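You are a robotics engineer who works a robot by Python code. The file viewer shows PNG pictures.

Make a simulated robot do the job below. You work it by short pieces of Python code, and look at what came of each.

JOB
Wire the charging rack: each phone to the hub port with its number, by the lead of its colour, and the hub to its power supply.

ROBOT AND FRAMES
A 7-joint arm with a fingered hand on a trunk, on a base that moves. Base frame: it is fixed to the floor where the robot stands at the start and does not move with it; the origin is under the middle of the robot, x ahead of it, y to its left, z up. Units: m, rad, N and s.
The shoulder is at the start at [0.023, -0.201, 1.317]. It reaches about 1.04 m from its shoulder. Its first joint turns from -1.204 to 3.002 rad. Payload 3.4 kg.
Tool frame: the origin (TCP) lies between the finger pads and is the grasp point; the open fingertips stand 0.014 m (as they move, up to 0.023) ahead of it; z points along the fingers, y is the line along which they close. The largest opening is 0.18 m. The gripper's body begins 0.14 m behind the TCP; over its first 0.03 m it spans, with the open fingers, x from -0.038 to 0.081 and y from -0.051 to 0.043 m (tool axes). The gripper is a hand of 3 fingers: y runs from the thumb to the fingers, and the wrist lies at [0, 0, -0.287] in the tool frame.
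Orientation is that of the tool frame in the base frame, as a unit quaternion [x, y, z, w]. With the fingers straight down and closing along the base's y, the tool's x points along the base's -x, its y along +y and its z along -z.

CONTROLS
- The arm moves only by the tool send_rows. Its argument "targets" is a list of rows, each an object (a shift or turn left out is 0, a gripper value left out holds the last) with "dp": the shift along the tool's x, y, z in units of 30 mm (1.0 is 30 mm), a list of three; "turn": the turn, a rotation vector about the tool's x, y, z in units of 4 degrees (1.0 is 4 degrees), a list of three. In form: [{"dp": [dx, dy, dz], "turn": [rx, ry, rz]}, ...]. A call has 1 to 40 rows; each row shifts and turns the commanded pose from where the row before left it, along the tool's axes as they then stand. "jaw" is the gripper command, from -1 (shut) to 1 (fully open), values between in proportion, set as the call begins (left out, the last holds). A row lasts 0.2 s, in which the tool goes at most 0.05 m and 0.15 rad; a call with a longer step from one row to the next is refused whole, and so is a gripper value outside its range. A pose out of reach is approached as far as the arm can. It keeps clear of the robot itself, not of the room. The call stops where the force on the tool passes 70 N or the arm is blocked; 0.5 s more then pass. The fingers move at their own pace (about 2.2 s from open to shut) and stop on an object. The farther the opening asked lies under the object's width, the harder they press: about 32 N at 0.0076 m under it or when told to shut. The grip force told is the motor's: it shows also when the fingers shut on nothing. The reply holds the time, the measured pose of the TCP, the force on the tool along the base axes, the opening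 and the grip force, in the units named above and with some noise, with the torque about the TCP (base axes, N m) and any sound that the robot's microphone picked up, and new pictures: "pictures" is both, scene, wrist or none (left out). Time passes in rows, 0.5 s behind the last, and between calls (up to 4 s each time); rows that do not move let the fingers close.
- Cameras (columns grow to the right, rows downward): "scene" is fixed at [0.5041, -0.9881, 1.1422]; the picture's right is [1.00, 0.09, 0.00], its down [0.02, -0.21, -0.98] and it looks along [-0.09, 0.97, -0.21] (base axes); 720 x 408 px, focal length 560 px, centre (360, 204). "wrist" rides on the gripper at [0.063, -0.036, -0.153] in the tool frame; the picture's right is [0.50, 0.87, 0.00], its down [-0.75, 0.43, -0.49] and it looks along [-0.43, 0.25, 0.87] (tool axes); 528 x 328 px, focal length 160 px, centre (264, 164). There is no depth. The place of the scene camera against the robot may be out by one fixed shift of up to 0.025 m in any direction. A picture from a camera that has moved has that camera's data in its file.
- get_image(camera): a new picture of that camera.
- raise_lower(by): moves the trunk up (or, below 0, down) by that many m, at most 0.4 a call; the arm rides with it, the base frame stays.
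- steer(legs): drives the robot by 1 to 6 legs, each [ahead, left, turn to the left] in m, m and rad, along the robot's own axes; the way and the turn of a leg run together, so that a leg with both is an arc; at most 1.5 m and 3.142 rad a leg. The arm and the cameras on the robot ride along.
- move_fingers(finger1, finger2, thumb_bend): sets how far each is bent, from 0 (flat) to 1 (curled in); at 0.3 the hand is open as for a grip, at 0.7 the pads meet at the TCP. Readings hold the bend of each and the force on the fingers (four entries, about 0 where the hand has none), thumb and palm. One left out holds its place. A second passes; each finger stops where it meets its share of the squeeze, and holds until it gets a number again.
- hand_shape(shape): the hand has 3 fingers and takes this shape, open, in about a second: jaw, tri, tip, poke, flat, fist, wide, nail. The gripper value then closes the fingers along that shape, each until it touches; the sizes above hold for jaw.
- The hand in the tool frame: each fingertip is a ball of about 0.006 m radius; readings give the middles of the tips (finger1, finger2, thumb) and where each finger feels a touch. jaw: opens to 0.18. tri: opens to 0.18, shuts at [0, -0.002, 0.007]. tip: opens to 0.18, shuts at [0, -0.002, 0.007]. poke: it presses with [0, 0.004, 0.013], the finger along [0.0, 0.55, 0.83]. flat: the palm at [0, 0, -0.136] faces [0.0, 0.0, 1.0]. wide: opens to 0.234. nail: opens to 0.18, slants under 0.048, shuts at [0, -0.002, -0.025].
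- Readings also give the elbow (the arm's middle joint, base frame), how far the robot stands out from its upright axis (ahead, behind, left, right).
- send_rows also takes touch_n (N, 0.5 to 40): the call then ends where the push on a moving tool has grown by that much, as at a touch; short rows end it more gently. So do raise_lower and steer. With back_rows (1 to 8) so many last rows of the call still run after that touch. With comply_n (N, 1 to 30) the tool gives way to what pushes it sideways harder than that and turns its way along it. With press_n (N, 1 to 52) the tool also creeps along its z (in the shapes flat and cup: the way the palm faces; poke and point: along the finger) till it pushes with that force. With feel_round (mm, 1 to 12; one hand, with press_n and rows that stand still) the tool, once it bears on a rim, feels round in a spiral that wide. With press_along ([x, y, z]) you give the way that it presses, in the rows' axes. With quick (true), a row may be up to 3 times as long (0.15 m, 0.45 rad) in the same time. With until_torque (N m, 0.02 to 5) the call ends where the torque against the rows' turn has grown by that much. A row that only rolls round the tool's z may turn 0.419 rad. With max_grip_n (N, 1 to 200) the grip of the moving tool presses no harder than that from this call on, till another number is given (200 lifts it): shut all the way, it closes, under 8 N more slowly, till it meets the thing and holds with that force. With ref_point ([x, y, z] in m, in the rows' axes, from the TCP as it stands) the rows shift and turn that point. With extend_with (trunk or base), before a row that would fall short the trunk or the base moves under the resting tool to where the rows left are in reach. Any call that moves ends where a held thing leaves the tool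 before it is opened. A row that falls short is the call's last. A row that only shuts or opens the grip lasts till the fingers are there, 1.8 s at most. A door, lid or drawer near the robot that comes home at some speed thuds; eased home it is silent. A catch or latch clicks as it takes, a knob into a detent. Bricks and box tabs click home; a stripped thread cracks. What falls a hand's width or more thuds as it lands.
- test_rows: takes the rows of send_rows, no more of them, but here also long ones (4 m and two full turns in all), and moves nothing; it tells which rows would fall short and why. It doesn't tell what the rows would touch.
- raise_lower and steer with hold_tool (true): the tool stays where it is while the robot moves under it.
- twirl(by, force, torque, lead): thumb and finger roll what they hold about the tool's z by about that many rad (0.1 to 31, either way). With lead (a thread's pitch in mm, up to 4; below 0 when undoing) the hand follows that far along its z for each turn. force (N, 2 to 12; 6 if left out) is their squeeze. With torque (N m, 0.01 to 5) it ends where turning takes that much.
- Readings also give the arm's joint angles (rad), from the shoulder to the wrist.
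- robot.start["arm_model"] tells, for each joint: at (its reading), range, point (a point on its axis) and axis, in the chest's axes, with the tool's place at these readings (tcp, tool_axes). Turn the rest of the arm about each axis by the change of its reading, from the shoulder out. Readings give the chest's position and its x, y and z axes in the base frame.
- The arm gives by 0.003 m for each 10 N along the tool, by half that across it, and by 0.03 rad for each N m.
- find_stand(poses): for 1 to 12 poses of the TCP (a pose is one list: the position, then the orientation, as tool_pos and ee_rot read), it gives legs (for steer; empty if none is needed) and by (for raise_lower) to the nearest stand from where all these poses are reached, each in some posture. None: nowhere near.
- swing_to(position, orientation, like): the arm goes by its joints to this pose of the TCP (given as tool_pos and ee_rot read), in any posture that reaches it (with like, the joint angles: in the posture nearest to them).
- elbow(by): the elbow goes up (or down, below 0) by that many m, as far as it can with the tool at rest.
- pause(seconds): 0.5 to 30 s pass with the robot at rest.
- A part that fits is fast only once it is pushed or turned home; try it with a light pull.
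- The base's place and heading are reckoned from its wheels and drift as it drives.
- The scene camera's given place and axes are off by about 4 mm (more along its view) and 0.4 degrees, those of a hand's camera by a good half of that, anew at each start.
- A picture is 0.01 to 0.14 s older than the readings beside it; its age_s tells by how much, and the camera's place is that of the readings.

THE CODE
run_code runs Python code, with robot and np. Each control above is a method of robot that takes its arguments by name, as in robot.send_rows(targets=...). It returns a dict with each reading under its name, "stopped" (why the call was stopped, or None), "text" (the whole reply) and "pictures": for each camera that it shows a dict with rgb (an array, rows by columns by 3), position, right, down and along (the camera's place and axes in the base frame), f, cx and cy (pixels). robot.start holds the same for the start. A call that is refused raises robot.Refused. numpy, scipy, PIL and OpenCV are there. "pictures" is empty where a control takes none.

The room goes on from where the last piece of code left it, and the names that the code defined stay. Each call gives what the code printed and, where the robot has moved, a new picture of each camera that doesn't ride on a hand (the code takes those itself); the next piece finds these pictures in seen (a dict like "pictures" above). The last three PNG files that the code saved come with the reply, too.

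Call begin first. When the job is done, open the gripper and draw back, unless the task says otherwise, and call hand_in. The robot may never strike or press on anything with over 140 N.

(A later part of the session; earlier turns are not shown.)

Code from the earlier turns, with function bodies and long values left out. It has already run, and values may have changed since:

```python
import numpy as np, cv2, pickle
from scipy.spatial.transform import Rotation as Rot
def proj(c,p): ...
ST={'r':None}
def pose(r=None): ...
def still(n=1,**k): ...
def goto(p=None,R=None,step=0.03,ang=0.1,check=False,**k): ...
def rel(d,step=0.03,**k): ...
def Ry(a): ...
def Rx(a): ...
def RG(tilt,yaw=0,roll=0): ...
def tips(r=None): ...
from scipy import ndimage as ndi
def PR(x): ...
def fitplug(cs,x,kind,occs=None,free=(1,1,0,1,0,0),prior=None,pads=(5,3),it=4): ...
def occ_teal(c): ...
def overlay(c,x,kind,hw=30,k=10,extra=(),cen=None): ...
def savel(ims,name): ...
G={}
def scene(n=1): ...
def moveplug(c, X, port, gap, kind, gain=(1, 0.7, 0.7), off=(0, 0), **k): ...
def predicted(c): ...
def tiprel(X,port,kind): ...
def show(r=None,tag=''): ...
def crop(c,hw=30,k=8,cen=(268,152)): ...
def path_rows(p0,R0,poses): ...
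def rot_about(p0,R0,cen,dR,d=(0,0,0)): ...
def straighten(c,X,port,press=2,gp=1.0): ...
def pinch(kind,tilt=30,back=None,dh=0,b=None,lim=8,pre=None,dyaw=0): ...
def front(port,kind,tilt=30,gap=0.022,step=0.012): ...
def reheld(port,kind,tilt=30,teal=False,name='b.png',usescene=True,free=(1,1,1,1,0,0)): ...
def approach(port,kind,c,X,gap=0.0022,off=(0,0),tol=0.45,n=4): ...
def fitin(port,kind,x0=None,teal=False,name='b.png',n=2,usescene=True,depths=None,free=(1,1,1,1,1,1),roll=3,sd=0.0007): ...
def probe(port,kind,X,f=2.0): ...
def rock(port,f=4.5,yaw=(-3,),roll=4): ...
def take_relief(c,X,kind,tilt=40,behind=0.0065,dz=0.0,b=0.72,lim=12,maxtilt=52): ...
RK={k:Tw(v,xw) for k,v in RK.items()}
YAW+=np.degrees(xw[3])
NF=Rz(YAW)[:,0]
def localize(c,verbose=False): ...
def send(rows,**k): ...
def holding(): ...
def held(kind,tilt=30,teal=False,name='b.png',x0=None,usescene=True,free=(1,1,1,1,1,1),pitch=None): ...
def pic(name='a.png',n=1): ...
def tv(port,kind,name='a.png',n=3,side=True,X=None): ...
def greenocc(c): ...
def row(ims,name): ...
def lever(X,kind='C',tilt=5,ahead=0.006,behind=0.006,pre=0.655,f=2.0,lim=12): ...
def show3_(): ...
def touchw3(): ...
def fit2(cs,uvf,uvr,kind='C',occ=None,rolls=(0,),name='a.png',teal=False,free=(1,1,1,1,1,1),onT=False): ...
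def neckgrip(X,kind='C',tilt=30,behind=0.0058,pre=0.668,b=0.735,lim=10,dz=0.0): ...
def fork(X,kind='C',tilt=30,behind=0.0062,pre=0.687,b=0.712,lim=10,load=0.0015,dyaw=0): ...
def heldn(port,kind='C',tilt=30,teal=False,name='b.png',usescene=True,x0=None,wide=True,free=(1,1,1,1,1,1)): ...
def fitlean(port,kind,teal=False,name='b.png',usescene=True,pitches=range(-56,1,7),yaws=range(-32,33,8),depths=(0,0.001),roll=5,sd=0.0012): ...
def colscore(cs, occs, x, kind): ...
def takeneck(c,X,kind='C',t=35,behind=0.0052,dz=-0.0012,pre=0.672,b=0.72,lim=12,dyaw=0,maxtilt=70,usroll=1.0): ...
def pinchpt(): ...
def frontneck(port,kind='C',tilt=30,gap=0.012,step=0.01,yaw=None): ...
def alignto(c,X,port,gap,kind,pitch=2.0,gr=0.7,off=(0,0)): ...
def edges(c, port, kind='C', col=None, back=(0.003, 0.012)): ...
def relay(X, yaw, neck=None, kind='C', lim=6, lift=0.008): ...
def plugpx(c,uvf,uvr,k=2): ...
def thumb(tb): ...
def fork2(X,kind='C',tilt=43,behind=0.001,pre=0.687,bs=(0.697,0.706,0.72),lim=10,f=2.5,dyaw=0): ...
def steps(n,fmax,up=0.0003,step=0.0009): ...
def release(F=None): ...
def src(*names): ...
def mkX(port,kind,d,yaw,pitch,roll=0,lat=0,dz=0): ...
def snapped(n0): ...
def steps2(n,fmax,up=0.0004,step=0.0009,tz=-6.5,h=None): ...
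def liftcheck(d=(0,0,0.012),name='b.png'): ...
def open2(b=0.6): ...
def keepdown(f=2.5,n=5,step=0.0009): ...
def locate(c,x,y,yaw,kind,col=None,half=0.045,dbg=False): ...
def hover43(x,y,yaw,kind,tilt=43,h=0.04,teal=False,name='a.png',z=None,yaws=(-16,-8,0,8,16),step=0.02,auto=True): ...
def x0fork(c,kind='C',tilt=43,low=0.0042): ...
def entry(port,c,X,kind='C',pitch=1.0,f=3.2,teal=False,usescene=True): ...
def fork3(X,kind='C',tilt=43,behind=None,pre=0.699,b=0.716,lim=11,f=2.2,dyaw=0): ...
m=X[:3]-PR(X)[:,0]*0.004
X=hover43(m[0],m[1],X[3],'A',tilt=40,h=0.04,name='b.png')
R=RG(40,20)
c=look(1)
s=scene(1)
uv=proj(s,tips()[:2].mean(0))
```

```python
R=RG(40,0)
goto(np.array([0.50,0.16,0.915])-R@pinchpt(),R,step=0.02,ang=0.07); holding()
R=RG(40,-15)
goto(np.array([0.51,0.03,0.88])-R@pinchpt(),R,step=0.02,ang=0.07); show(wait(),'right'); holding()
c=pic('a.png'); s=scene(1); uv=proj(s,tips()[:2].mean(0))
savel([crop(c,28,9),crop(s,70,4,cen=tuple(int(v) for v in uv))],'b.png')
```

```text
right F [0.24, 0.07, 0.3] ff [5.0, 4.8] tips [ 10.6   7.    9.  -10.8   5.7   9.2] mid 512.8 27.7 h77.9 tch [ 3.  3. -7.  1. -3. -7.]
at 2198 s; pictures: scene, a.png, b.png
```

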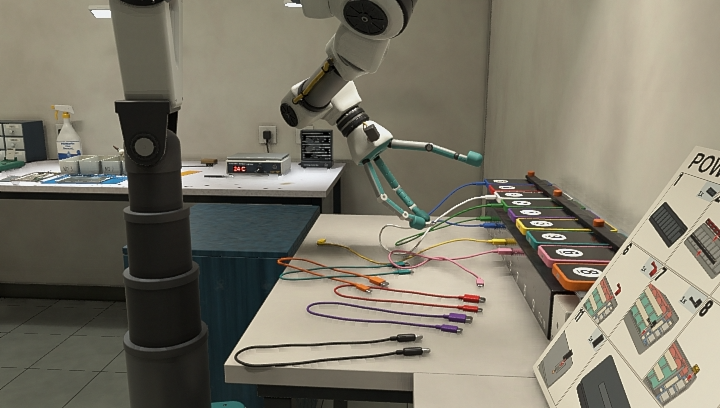

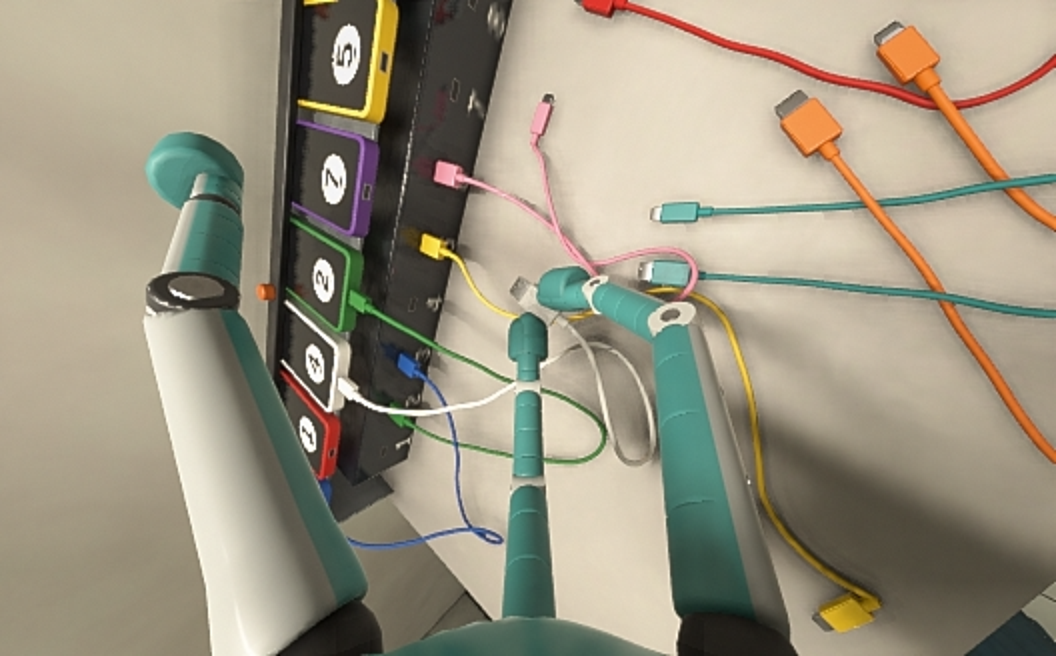

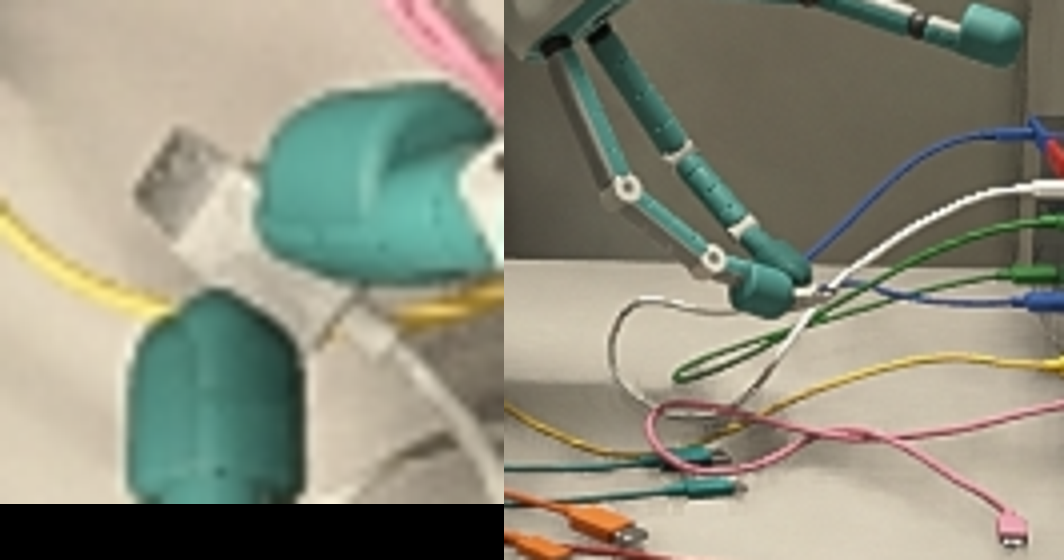

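```python
port='p4'
R=RG(40,0)
goto(np.array([0.585,0.055,0.858])-R@pinchpt(),R,step=0.012,ang=0.05); show(tag='way'); holding()
front(port,'A',tilt=40,gap=0.018,step=0.008); holding()
def x0nail(c,kind='A',tilt=40,pitch=-10,fwd=0.010):
    mid=c['p']+c['R']@c['tips'][:2].mean(0);Rh=c['R']@RG(tilt).T;con=mid+Rh@[0.002,0,-0.0062]
    Rp=Rh@Ry(pitch);return np.r_[con+Rp@[fwd,0,-0.001],Rot.from_matrix(Rp).as_euler('ZYX',degrees=True)]
c=localize(look(2)); c,Xh=held('A',tilt=40,x0=x0nail(c),pitch=-10)
print(tiprel(Xh,port,'A')); pic('a.png');
```

```text
way F [0.4, 0.1, 0.3] ff [4.8, 4.8] tips [ 10.6   7.    9.  -10.8   5.7   9.2] mid 585.1 55.0 h57.0 tch [ 3.  2. -7.  2. -3. -7.]  
front F [-0.28, -0.53, 0.39] ff [5.0, 5.1] tips [ 10.6   7.    9.  -10.8   5.7   9.2] mid 623.6 94.0 h45.7 tch [ 2.  2. -8.  2. -3. -7.]  
held [  0.6365   0.0936   0.8418  -0.7285 -10.1881  12.9428] rel ang [ -1.8 -10.1  13.3] guess [ -3.7 -10.    1.6] rms 0.67 pinch in plug [-10.7   1.8   7.2]
[-17.7024   0.9358   2.4112]
at 2202 s; pictures: scene, b.png, a.png
```

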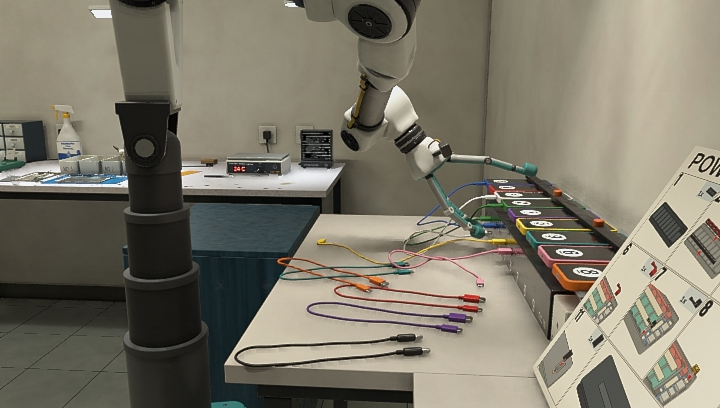

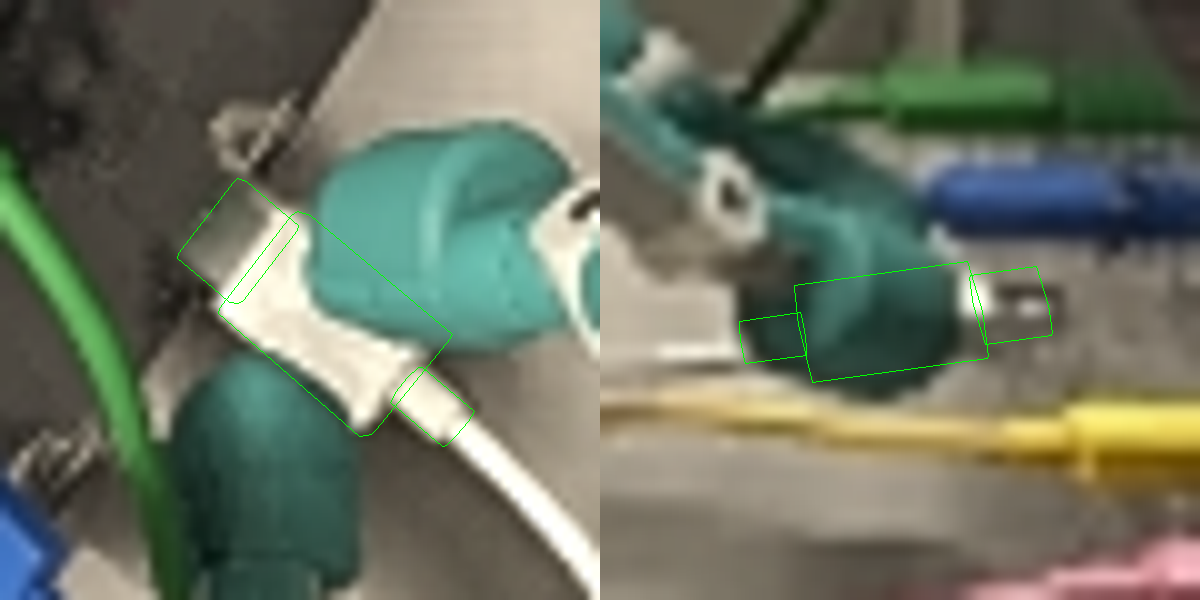

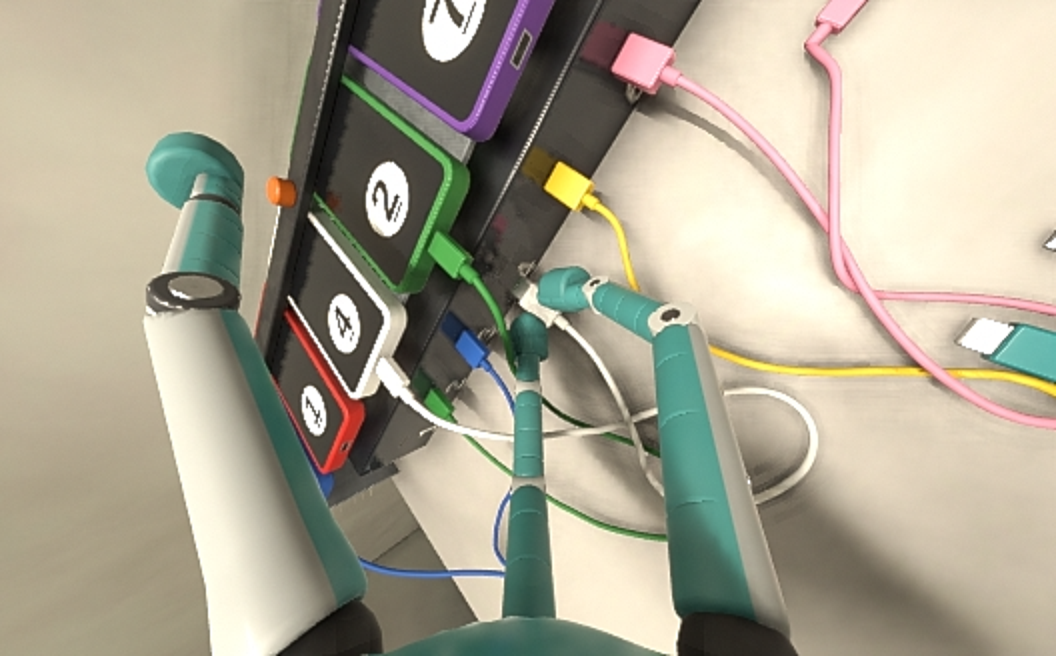

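```python
s=scene(3); c=localize(look(3)); ims=[]
def greenmask(c):
    a=c['rgb'].astype(float);return ndi.binary_dilation((a[...,1]>a[...,0]+18)&(a[...,1]>a[...,2]+18),iterations=1)
occs=[occ_teal(c)|greenmask(c),occ_teal(s)]
for rl in (-7,0,7,14):
    x0=Xh.copy(); x0[5]=rl; x0[4]=-8
    Xr,rms=fitplug([c,s],x0,'A',occs,free=(1,1,1,1,1,0),pads=(3,))
    print(rl,Xr[3:].round(1),tiprel(Xr,port,'A').round(1),'rms %.3f'%rms)
    if rl in(0,14): ims+= [overlay(c,Xr,'A',hw=22,k=12)]
ims.append(crop(c,22,12,cen=tuple(int(v) for v in proj(c,Xh[:3]-PR(Xh)[:,0]*0.011))))
savel(ims,'a.png'); c=tv(port,'A',name='b.png')
```

```text
-7 [ -1.9 -12.9  -7. ] [-15.8   1.6   1. ] rms 0.653
0 [ -1.7 -10.8   0. ] [-16.8   1.1   1.4] rms 0.685
7 [ 0.2 -6.   7. ] [-18.1   1.    1.5] rms 0.666
14 [-0.7 -8.9 14. ] [-17.9   0.8   2.4] rms 0.672
at 2202 s; pictures: a.png, b.png
```

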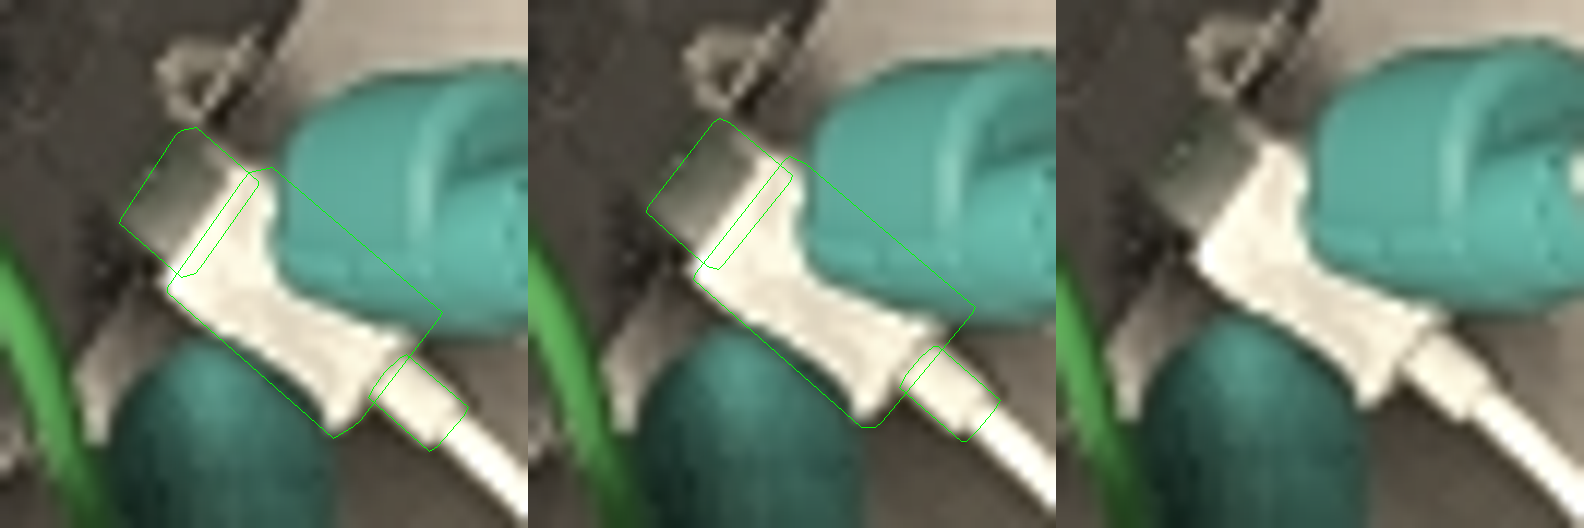

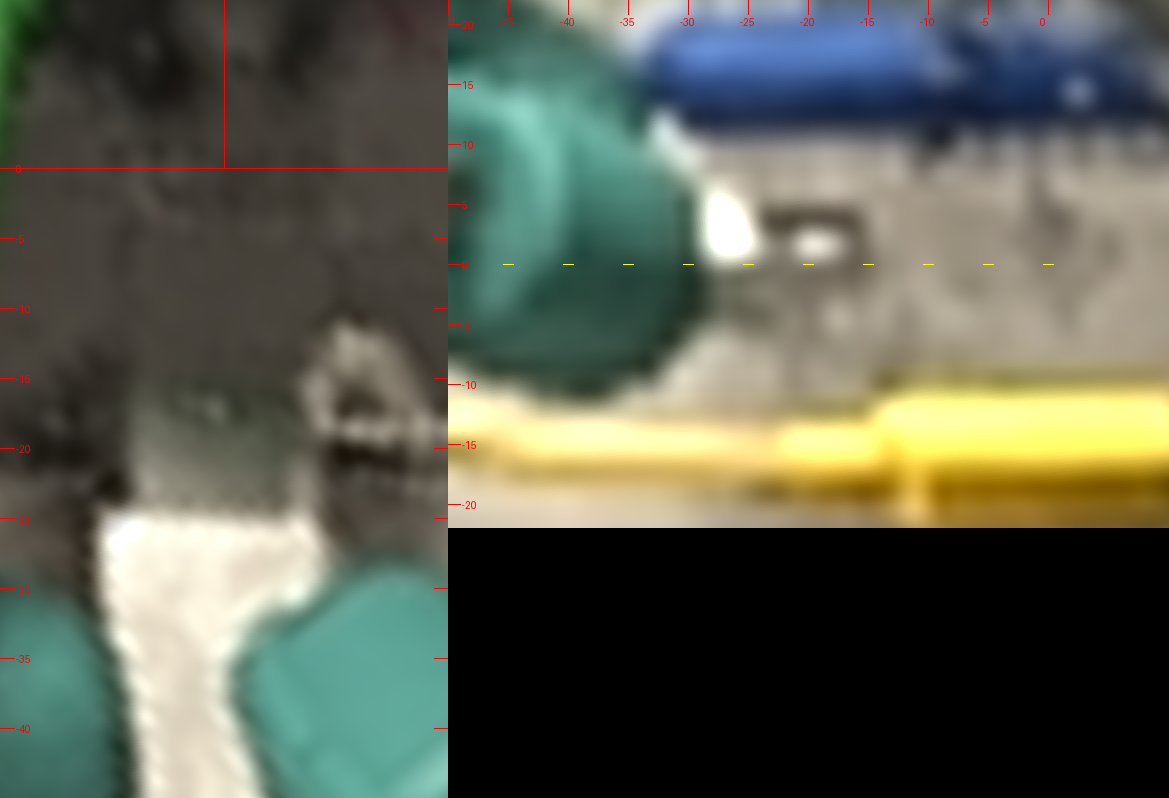

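```python
print('thumb',tips()[2])
x0=Xh.copy(); x0[5]=0; x0[4]=-9
c=localize(look(2)); s=scene(2)
Xh,rms=fitplug([c,s],x0,'A',[occ_teal(c)|greenmask(c),occ_teal(s)],free=(1,1,1,1,1,0),pads=(3,)); print(Xh[3:],tiprel(Xh,port,'A'))
moveplug(c,Xh,port,0.006,'A',gain=(1,0.25,0)); show(wait()); print('thumb',tips()[2])
c,X=reheld(port,'A',name='a.png')
c,X=approach(port,'A',c,X,tol=0.6)
probe(port,'A',X,2.0)
c=localize(look(),False);Xp=predicted(c);print('pred',tiprel(Xp,port,'A'))
c,X=fitin(port,'A',Xp-[0.001,0,0,0,0,0],sd=0.0015)
c=tv(port,'A',name='c.png')
```

```text
thumb [0.7182 0.0963 0.9582]
[ -1.1532 -10.1338   0.    ] [-16.9145   1.2036   1.3129]
 F [-0.22, 0.29, -0.09] ff [4.9, 4.9] tips [ 10.6   7.    9.  -10.8   5.7   9.2] mid 636.0 91.7 h45.2 tch [ 1.  2. -7.  1. -3. -7.]  
thumb [0.7352 0.097  0.9534]
pred [-5.7 -0.8  0.4] fit [-4.4 -0.7 -0.2] [-0.1 -7.7  0.1] rms 0.57
appr [-2.5  0.8 -0.4]
appr [-2.2 -0.7 -0.1]
appr [-2.4 -0.8 -0. ]
appr [-2.4  0.6  0.8]
touch F [-0.25, -0.08, 0.16] ff [5.0, 4.9] tips [ 11.    8.2   9.4 -10.1   7.2   8.9] mid 639.6 91.8 h44.1 tch [ 1.  4. -7.  2. -2. -7.]  
more F [-0.68, -0.11, -0.45] ff [5.0, 5.0] tips [ 11.    8.2   9.4 -10.1   7.2   8.9] mid 639.6 91.9 h44.3 tch [ 2.  4. -7.  2. -2. -8.]  
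more F [-2.4, 0.26, 0.46] ff [5.1, 5.4] tips [ 11.    8.2   9.4 -10.1   7.2   8.9] mid 640.8 91.5 h45.4 tch [ 2.  3. -7.  1. -2. -8.]  
pred [1.8826 0.3601 0.1455]
fit [ -3.8 -14.6   1.7] rms 0.81 tip [ 1.2 -0.   0.4]
at 2213 s; pictures: scene, a.png, b.png, c.png
```

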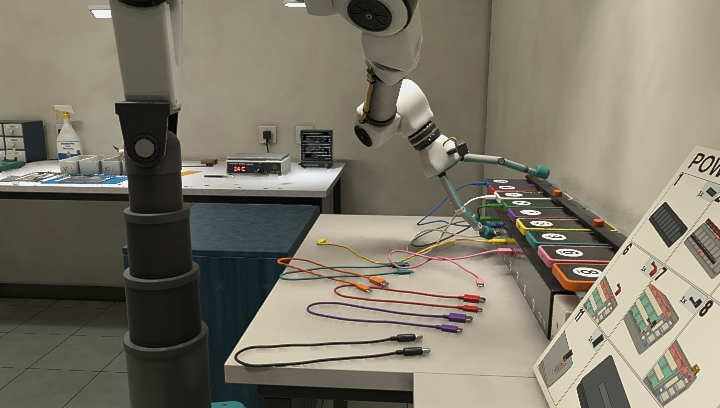

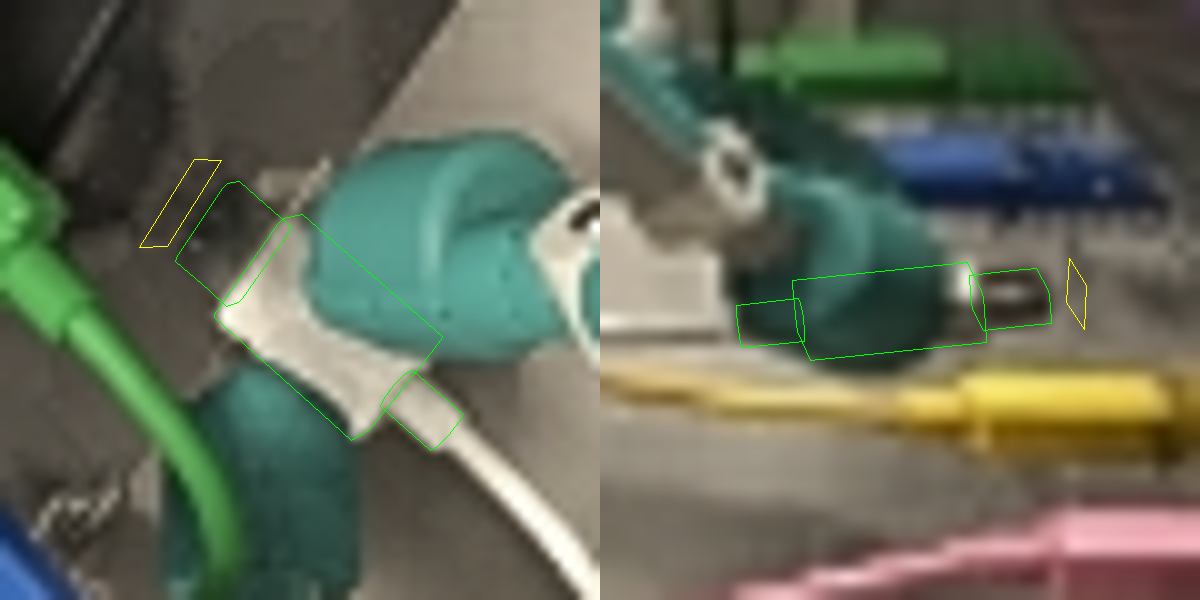

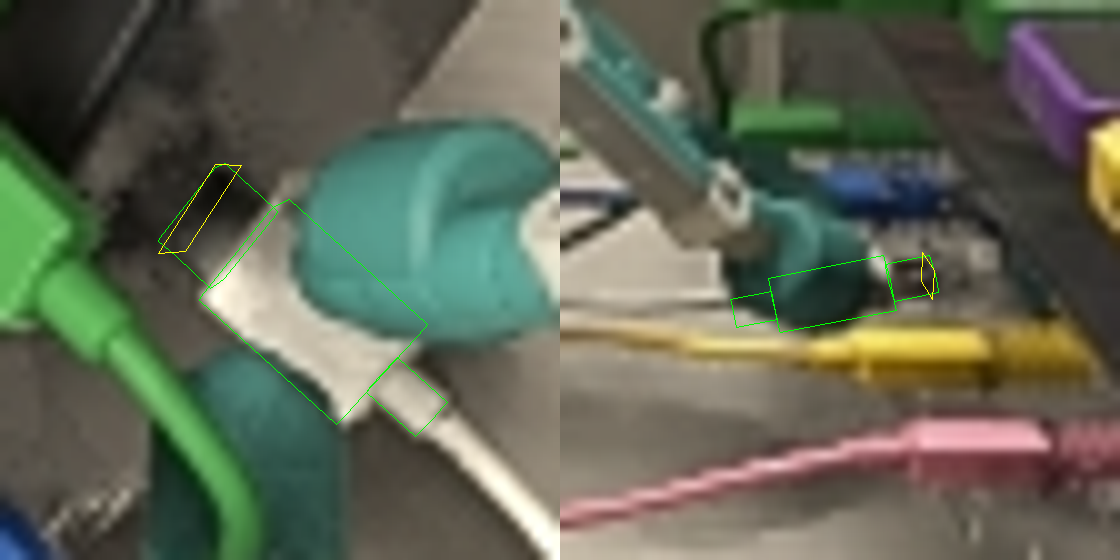

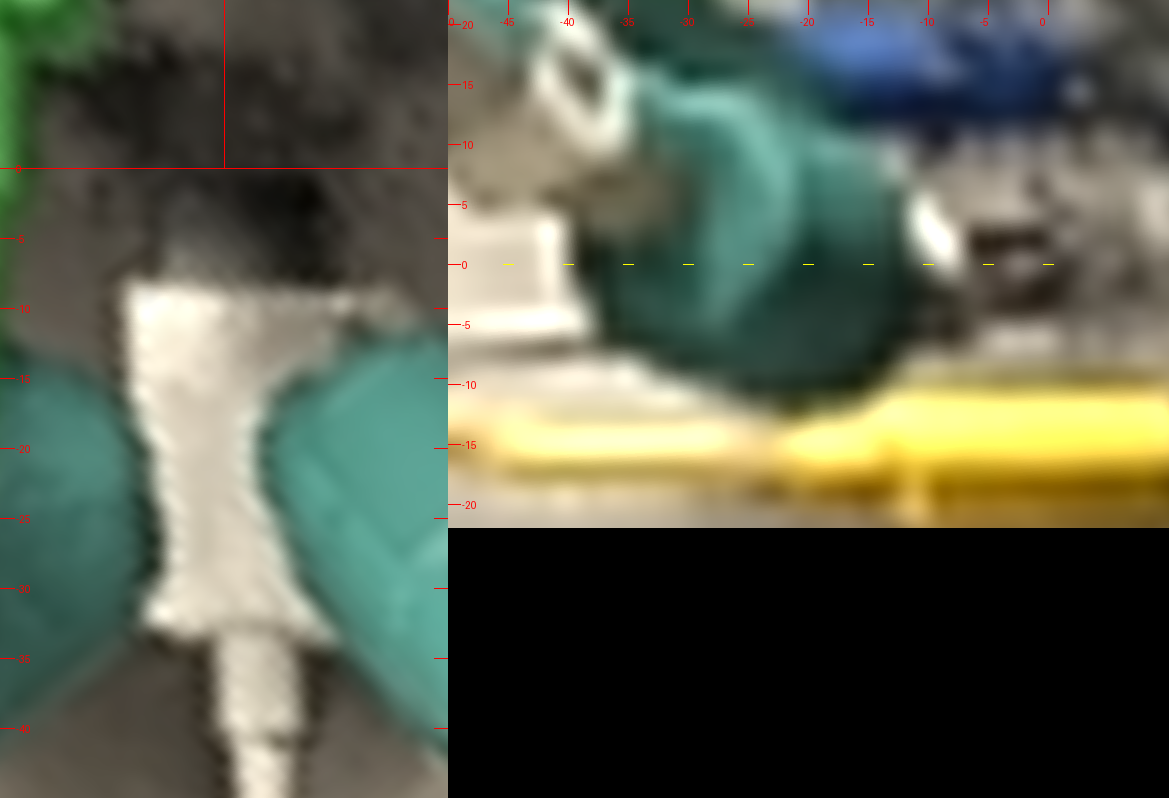

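```python
for i in range(3):
    F=-ST['r']['mean force'][0]
    rel(np.array([0,0,0.0011])+NF*0.0005*(2.6-F),step=0.0015); show(wait(),'lev%d'%i)
c=tv(port,'A',name='c.png')
rock(port,f=2.2,yaw=(-2,),roll=3)
c=tv(port,'A',name='a.png'); print('pred',tiprel(predicted(c),port,'A'))
```

```text
lev0 F [-2.04, 0.15, 0.5] ff [4.8, 4.9] tips [  9.8   8.7   8.9 -10.1   7.2   8.9] mid 641.7 92.6 h46.7 tch [ 1.  2. -8.  2. -2. -8.]  
lev1 F [-1.67, 0.45, -0.06] ff [4.4, 4.8] tips [  9.5   8.1   8.4 -10.1   7.2   8.9] mid 641.0 92.8 h49.2 tch [ 2.  1. -8.  2. -2. -7.]  
lev2 F [-1.51, -0.46, 0.35] ff [4.3, 4.5] tips [ 10.4   9.    9.6 -10.1   7.2   8.9] mid 641.9 92.5 h48.3 tch [ 2.  3. -7.  3. -2. -7.]  
rock F [-1.77, 0.28, 0.24] ff [4.3, 4.3] tips [  9.4   9.    8.4 -10.1   7.2   8.9] mid 643.6 92.6 h49.9 tch [ 2.  2. -7.  2. -2. -7.]  
pred [5.4098 0.6306 4.3374]
at 2219 s; pictures: scene, c.png, a.png
```

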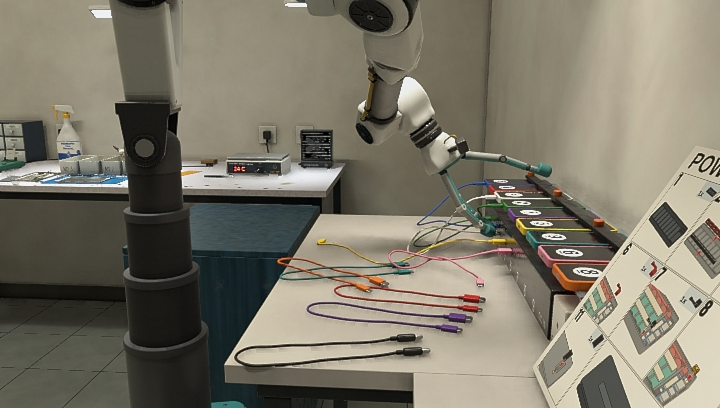

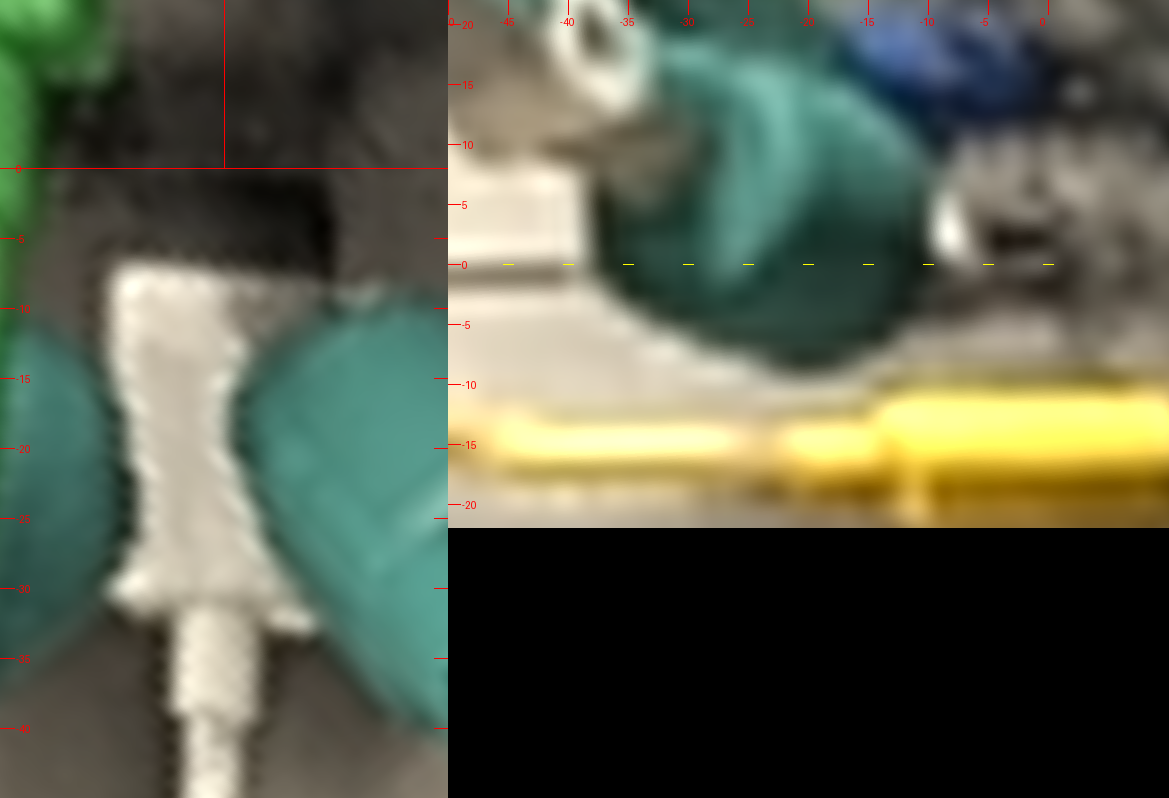

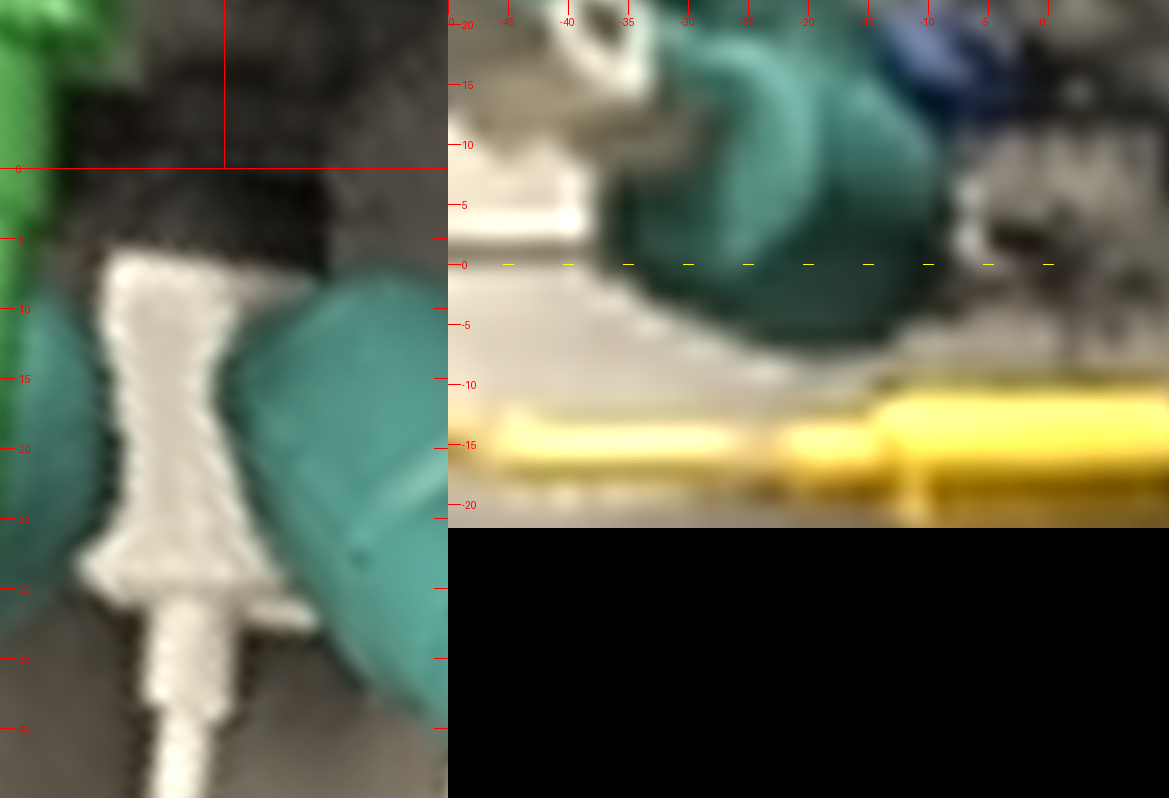

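```python
p0,R0=pose(); cen=RK[port]
seq=[Rx(-2.5),Rx(-5),Rx(-7.5),Rx(-9),Rx(-9)]
r=send(path_rows(p0,R0,[rot_about(p0,R0,cen,dR,d=(0,0,-0.0003*(i+1))) for i,dR in enumerate(seq)]),press_n=2.0,press_along=list(R0.T@NF)); show(wait(),'roll')
c=tv(port,'A',name='a.png')
c,X=fitin(port,'A',mkX(port,'A',0.002,-1,1,0),sd=0.001,roll=6)
```

```text
roll F [-0.27, -0.42, 0.17] ff [0.0, 0.1] tips [ 5.2  7.3  7.1 -5.5  6.6  7. ] mid 643.9 95.7 h49.1 tch [nan nan nan nan nan nan]  
fit [-1.1 14.4  2. ] rms 0.83 tip [ 1.4  0.8 -2.1]
at 2221 s; pictures: scene, a.png, b.png
```

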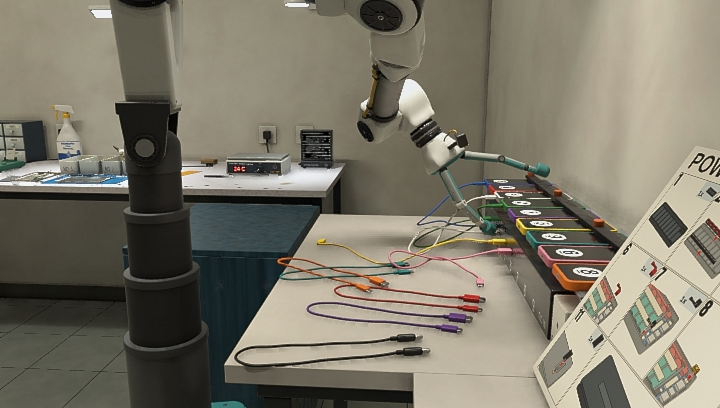

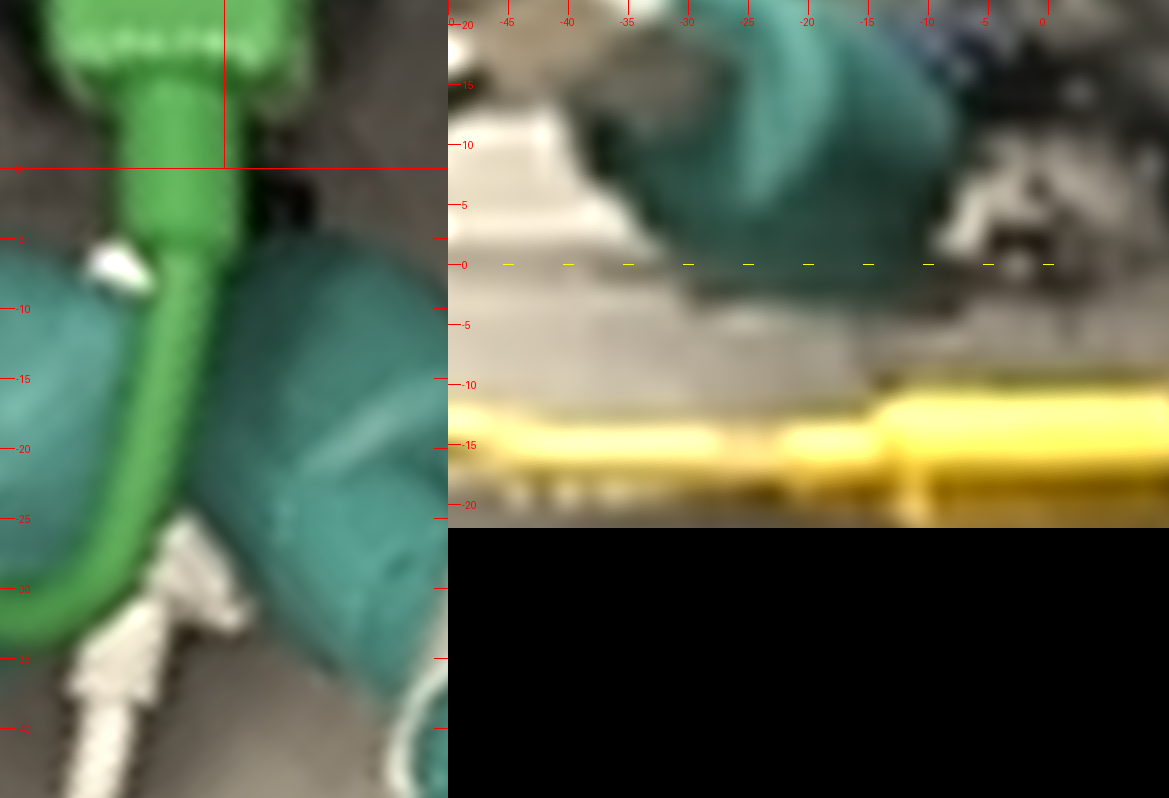

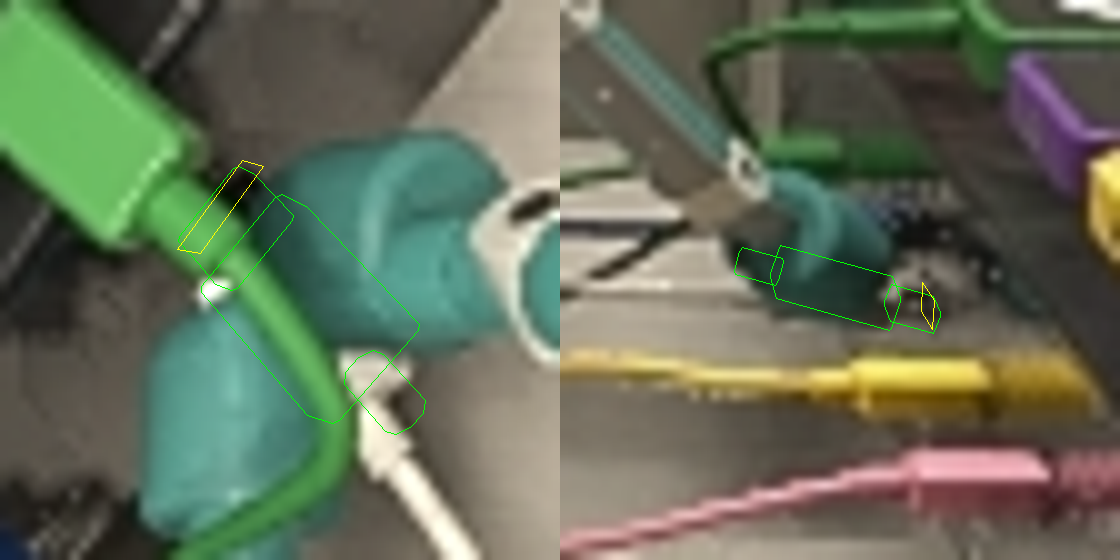

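```python
rel([-0.001,0,0.006],step=0.002)
p0,R0=pose(); mid=tips()[:2].mean(0)
R=RG(42,YAW); goto(mid+np.array([-0.012,-0.006,0.008])-R@pinchpt(),R,step=0.004,ang=0.03)
open2(0.63); still(2)
c=tv(port,'A',name='a.png')
c,X=fitin(port,'A',mkX(port,'A',0.001,-8,2,0),depths=[0.0005,0.0015,0.0025],sd=0.001,roll=8)
```

```text
fit [-14.1  -2.8   2.3] rms 0.60 tip [ 1.  -0.8  1.3]
at 2225 s; pictures: scene, a.png, b.png
```

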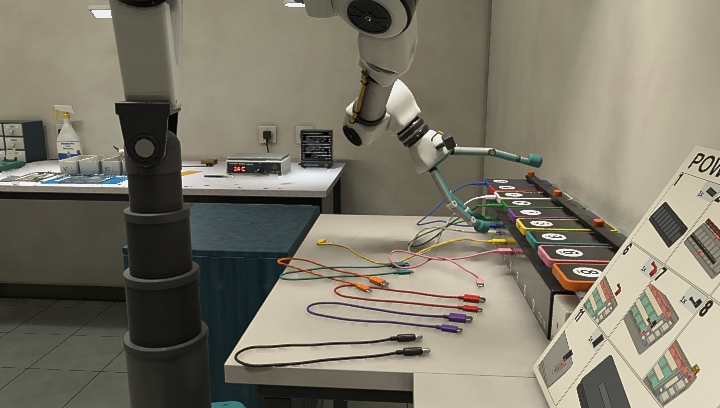

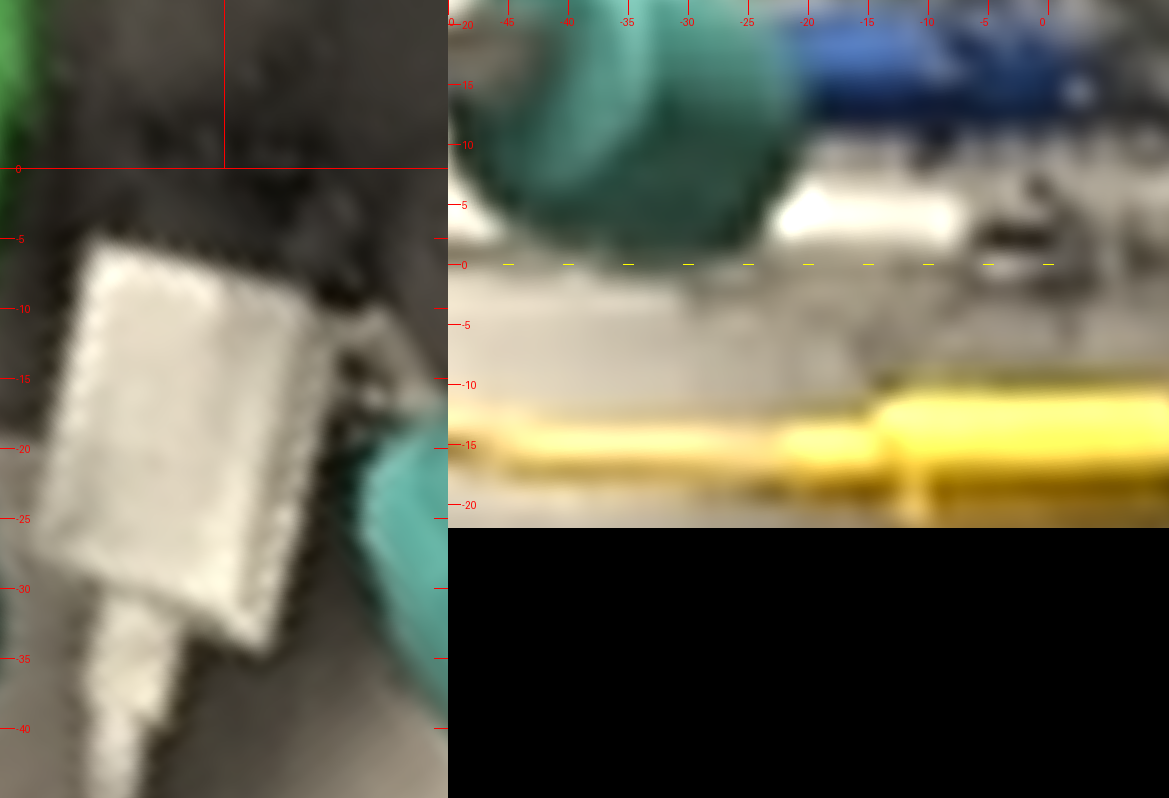

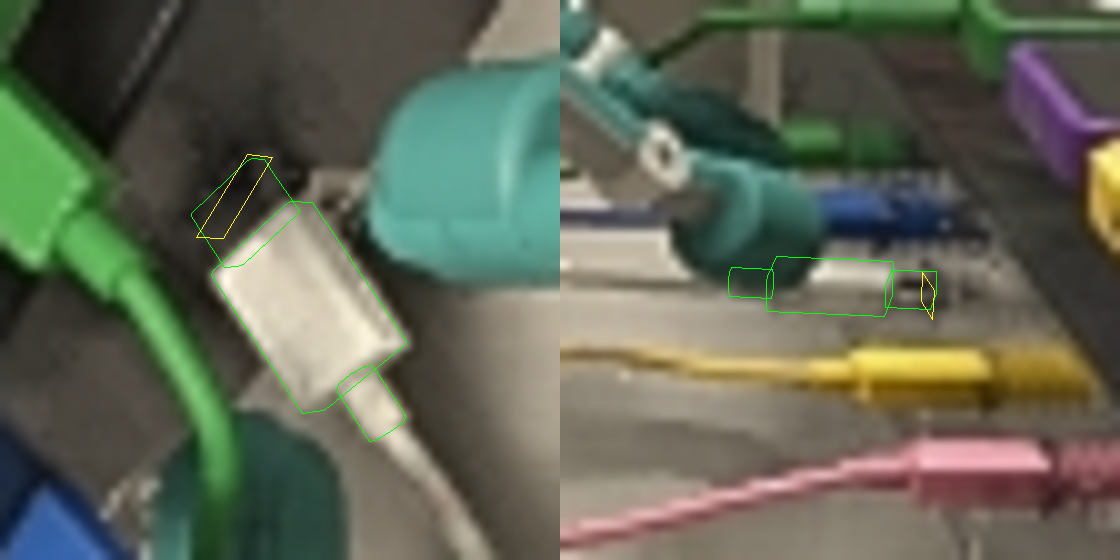

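```python
take_relief(c,X,'A',tilt=43,dz=-0.001,maxtilt=57)
c,X=fitin(port,'A',X,sd=0.001,roll=5)
```

```text
relief F [-2.43, 0.3, -0.19] ff [5.3, 5.4] tips [ 6.8  3.9  6.8 -6.3  2.6  6.7] mid 626.8 100.9 h39.6 tch [ 2.  3.  0. -1. -4. -1.]  
fit [-12.5  -2.3   0.7] rms 0.57 tip [ 0.2 -0.2  1.2]
at 2232 s; pictures: scene, b.png
```

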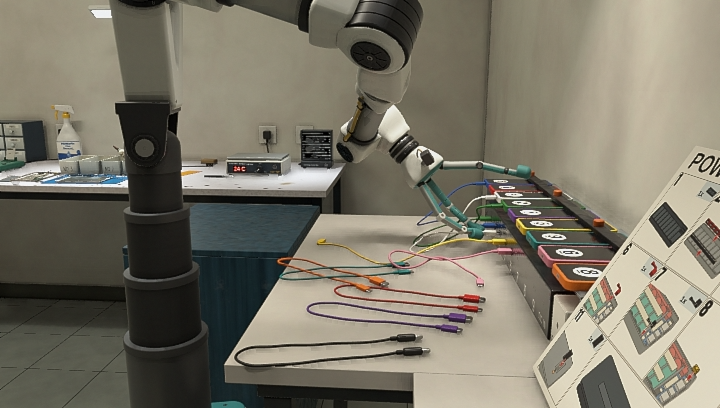

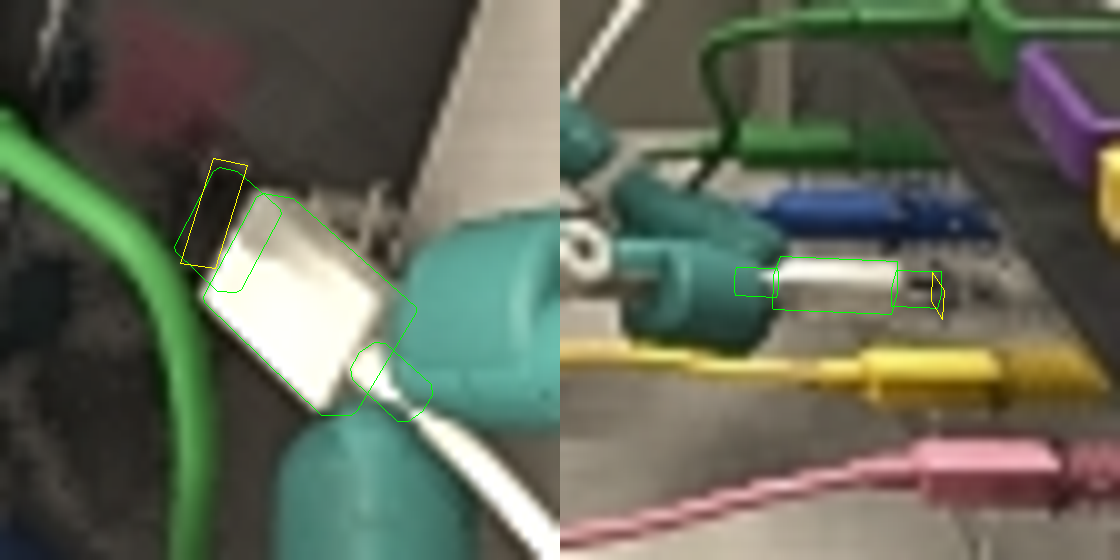

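```python
straighten(c,X,port,press=2.5)
c,X=fitin(port,'A',mkX(port,'A',0.001,0,0,0),sd=0.001,roll=5)
c=tv(port,'A',name='a.png')
```

```text
straight F [-2.56, 0.31, -0.36] ff [5.4, 5.5] tips [ 6.8  3.9  6.8 -6.2  4.3  6.1] mid 624.1 91.7 h39.6 tch [ 0.  3. -0.  0. -5. -0.]  
fit [ 0.6 -1.5  2.6] rms 0.88 tip [ 0.8 -0.4  0.9]
at 2235 s; pictures: scene, b.png, a.png
```

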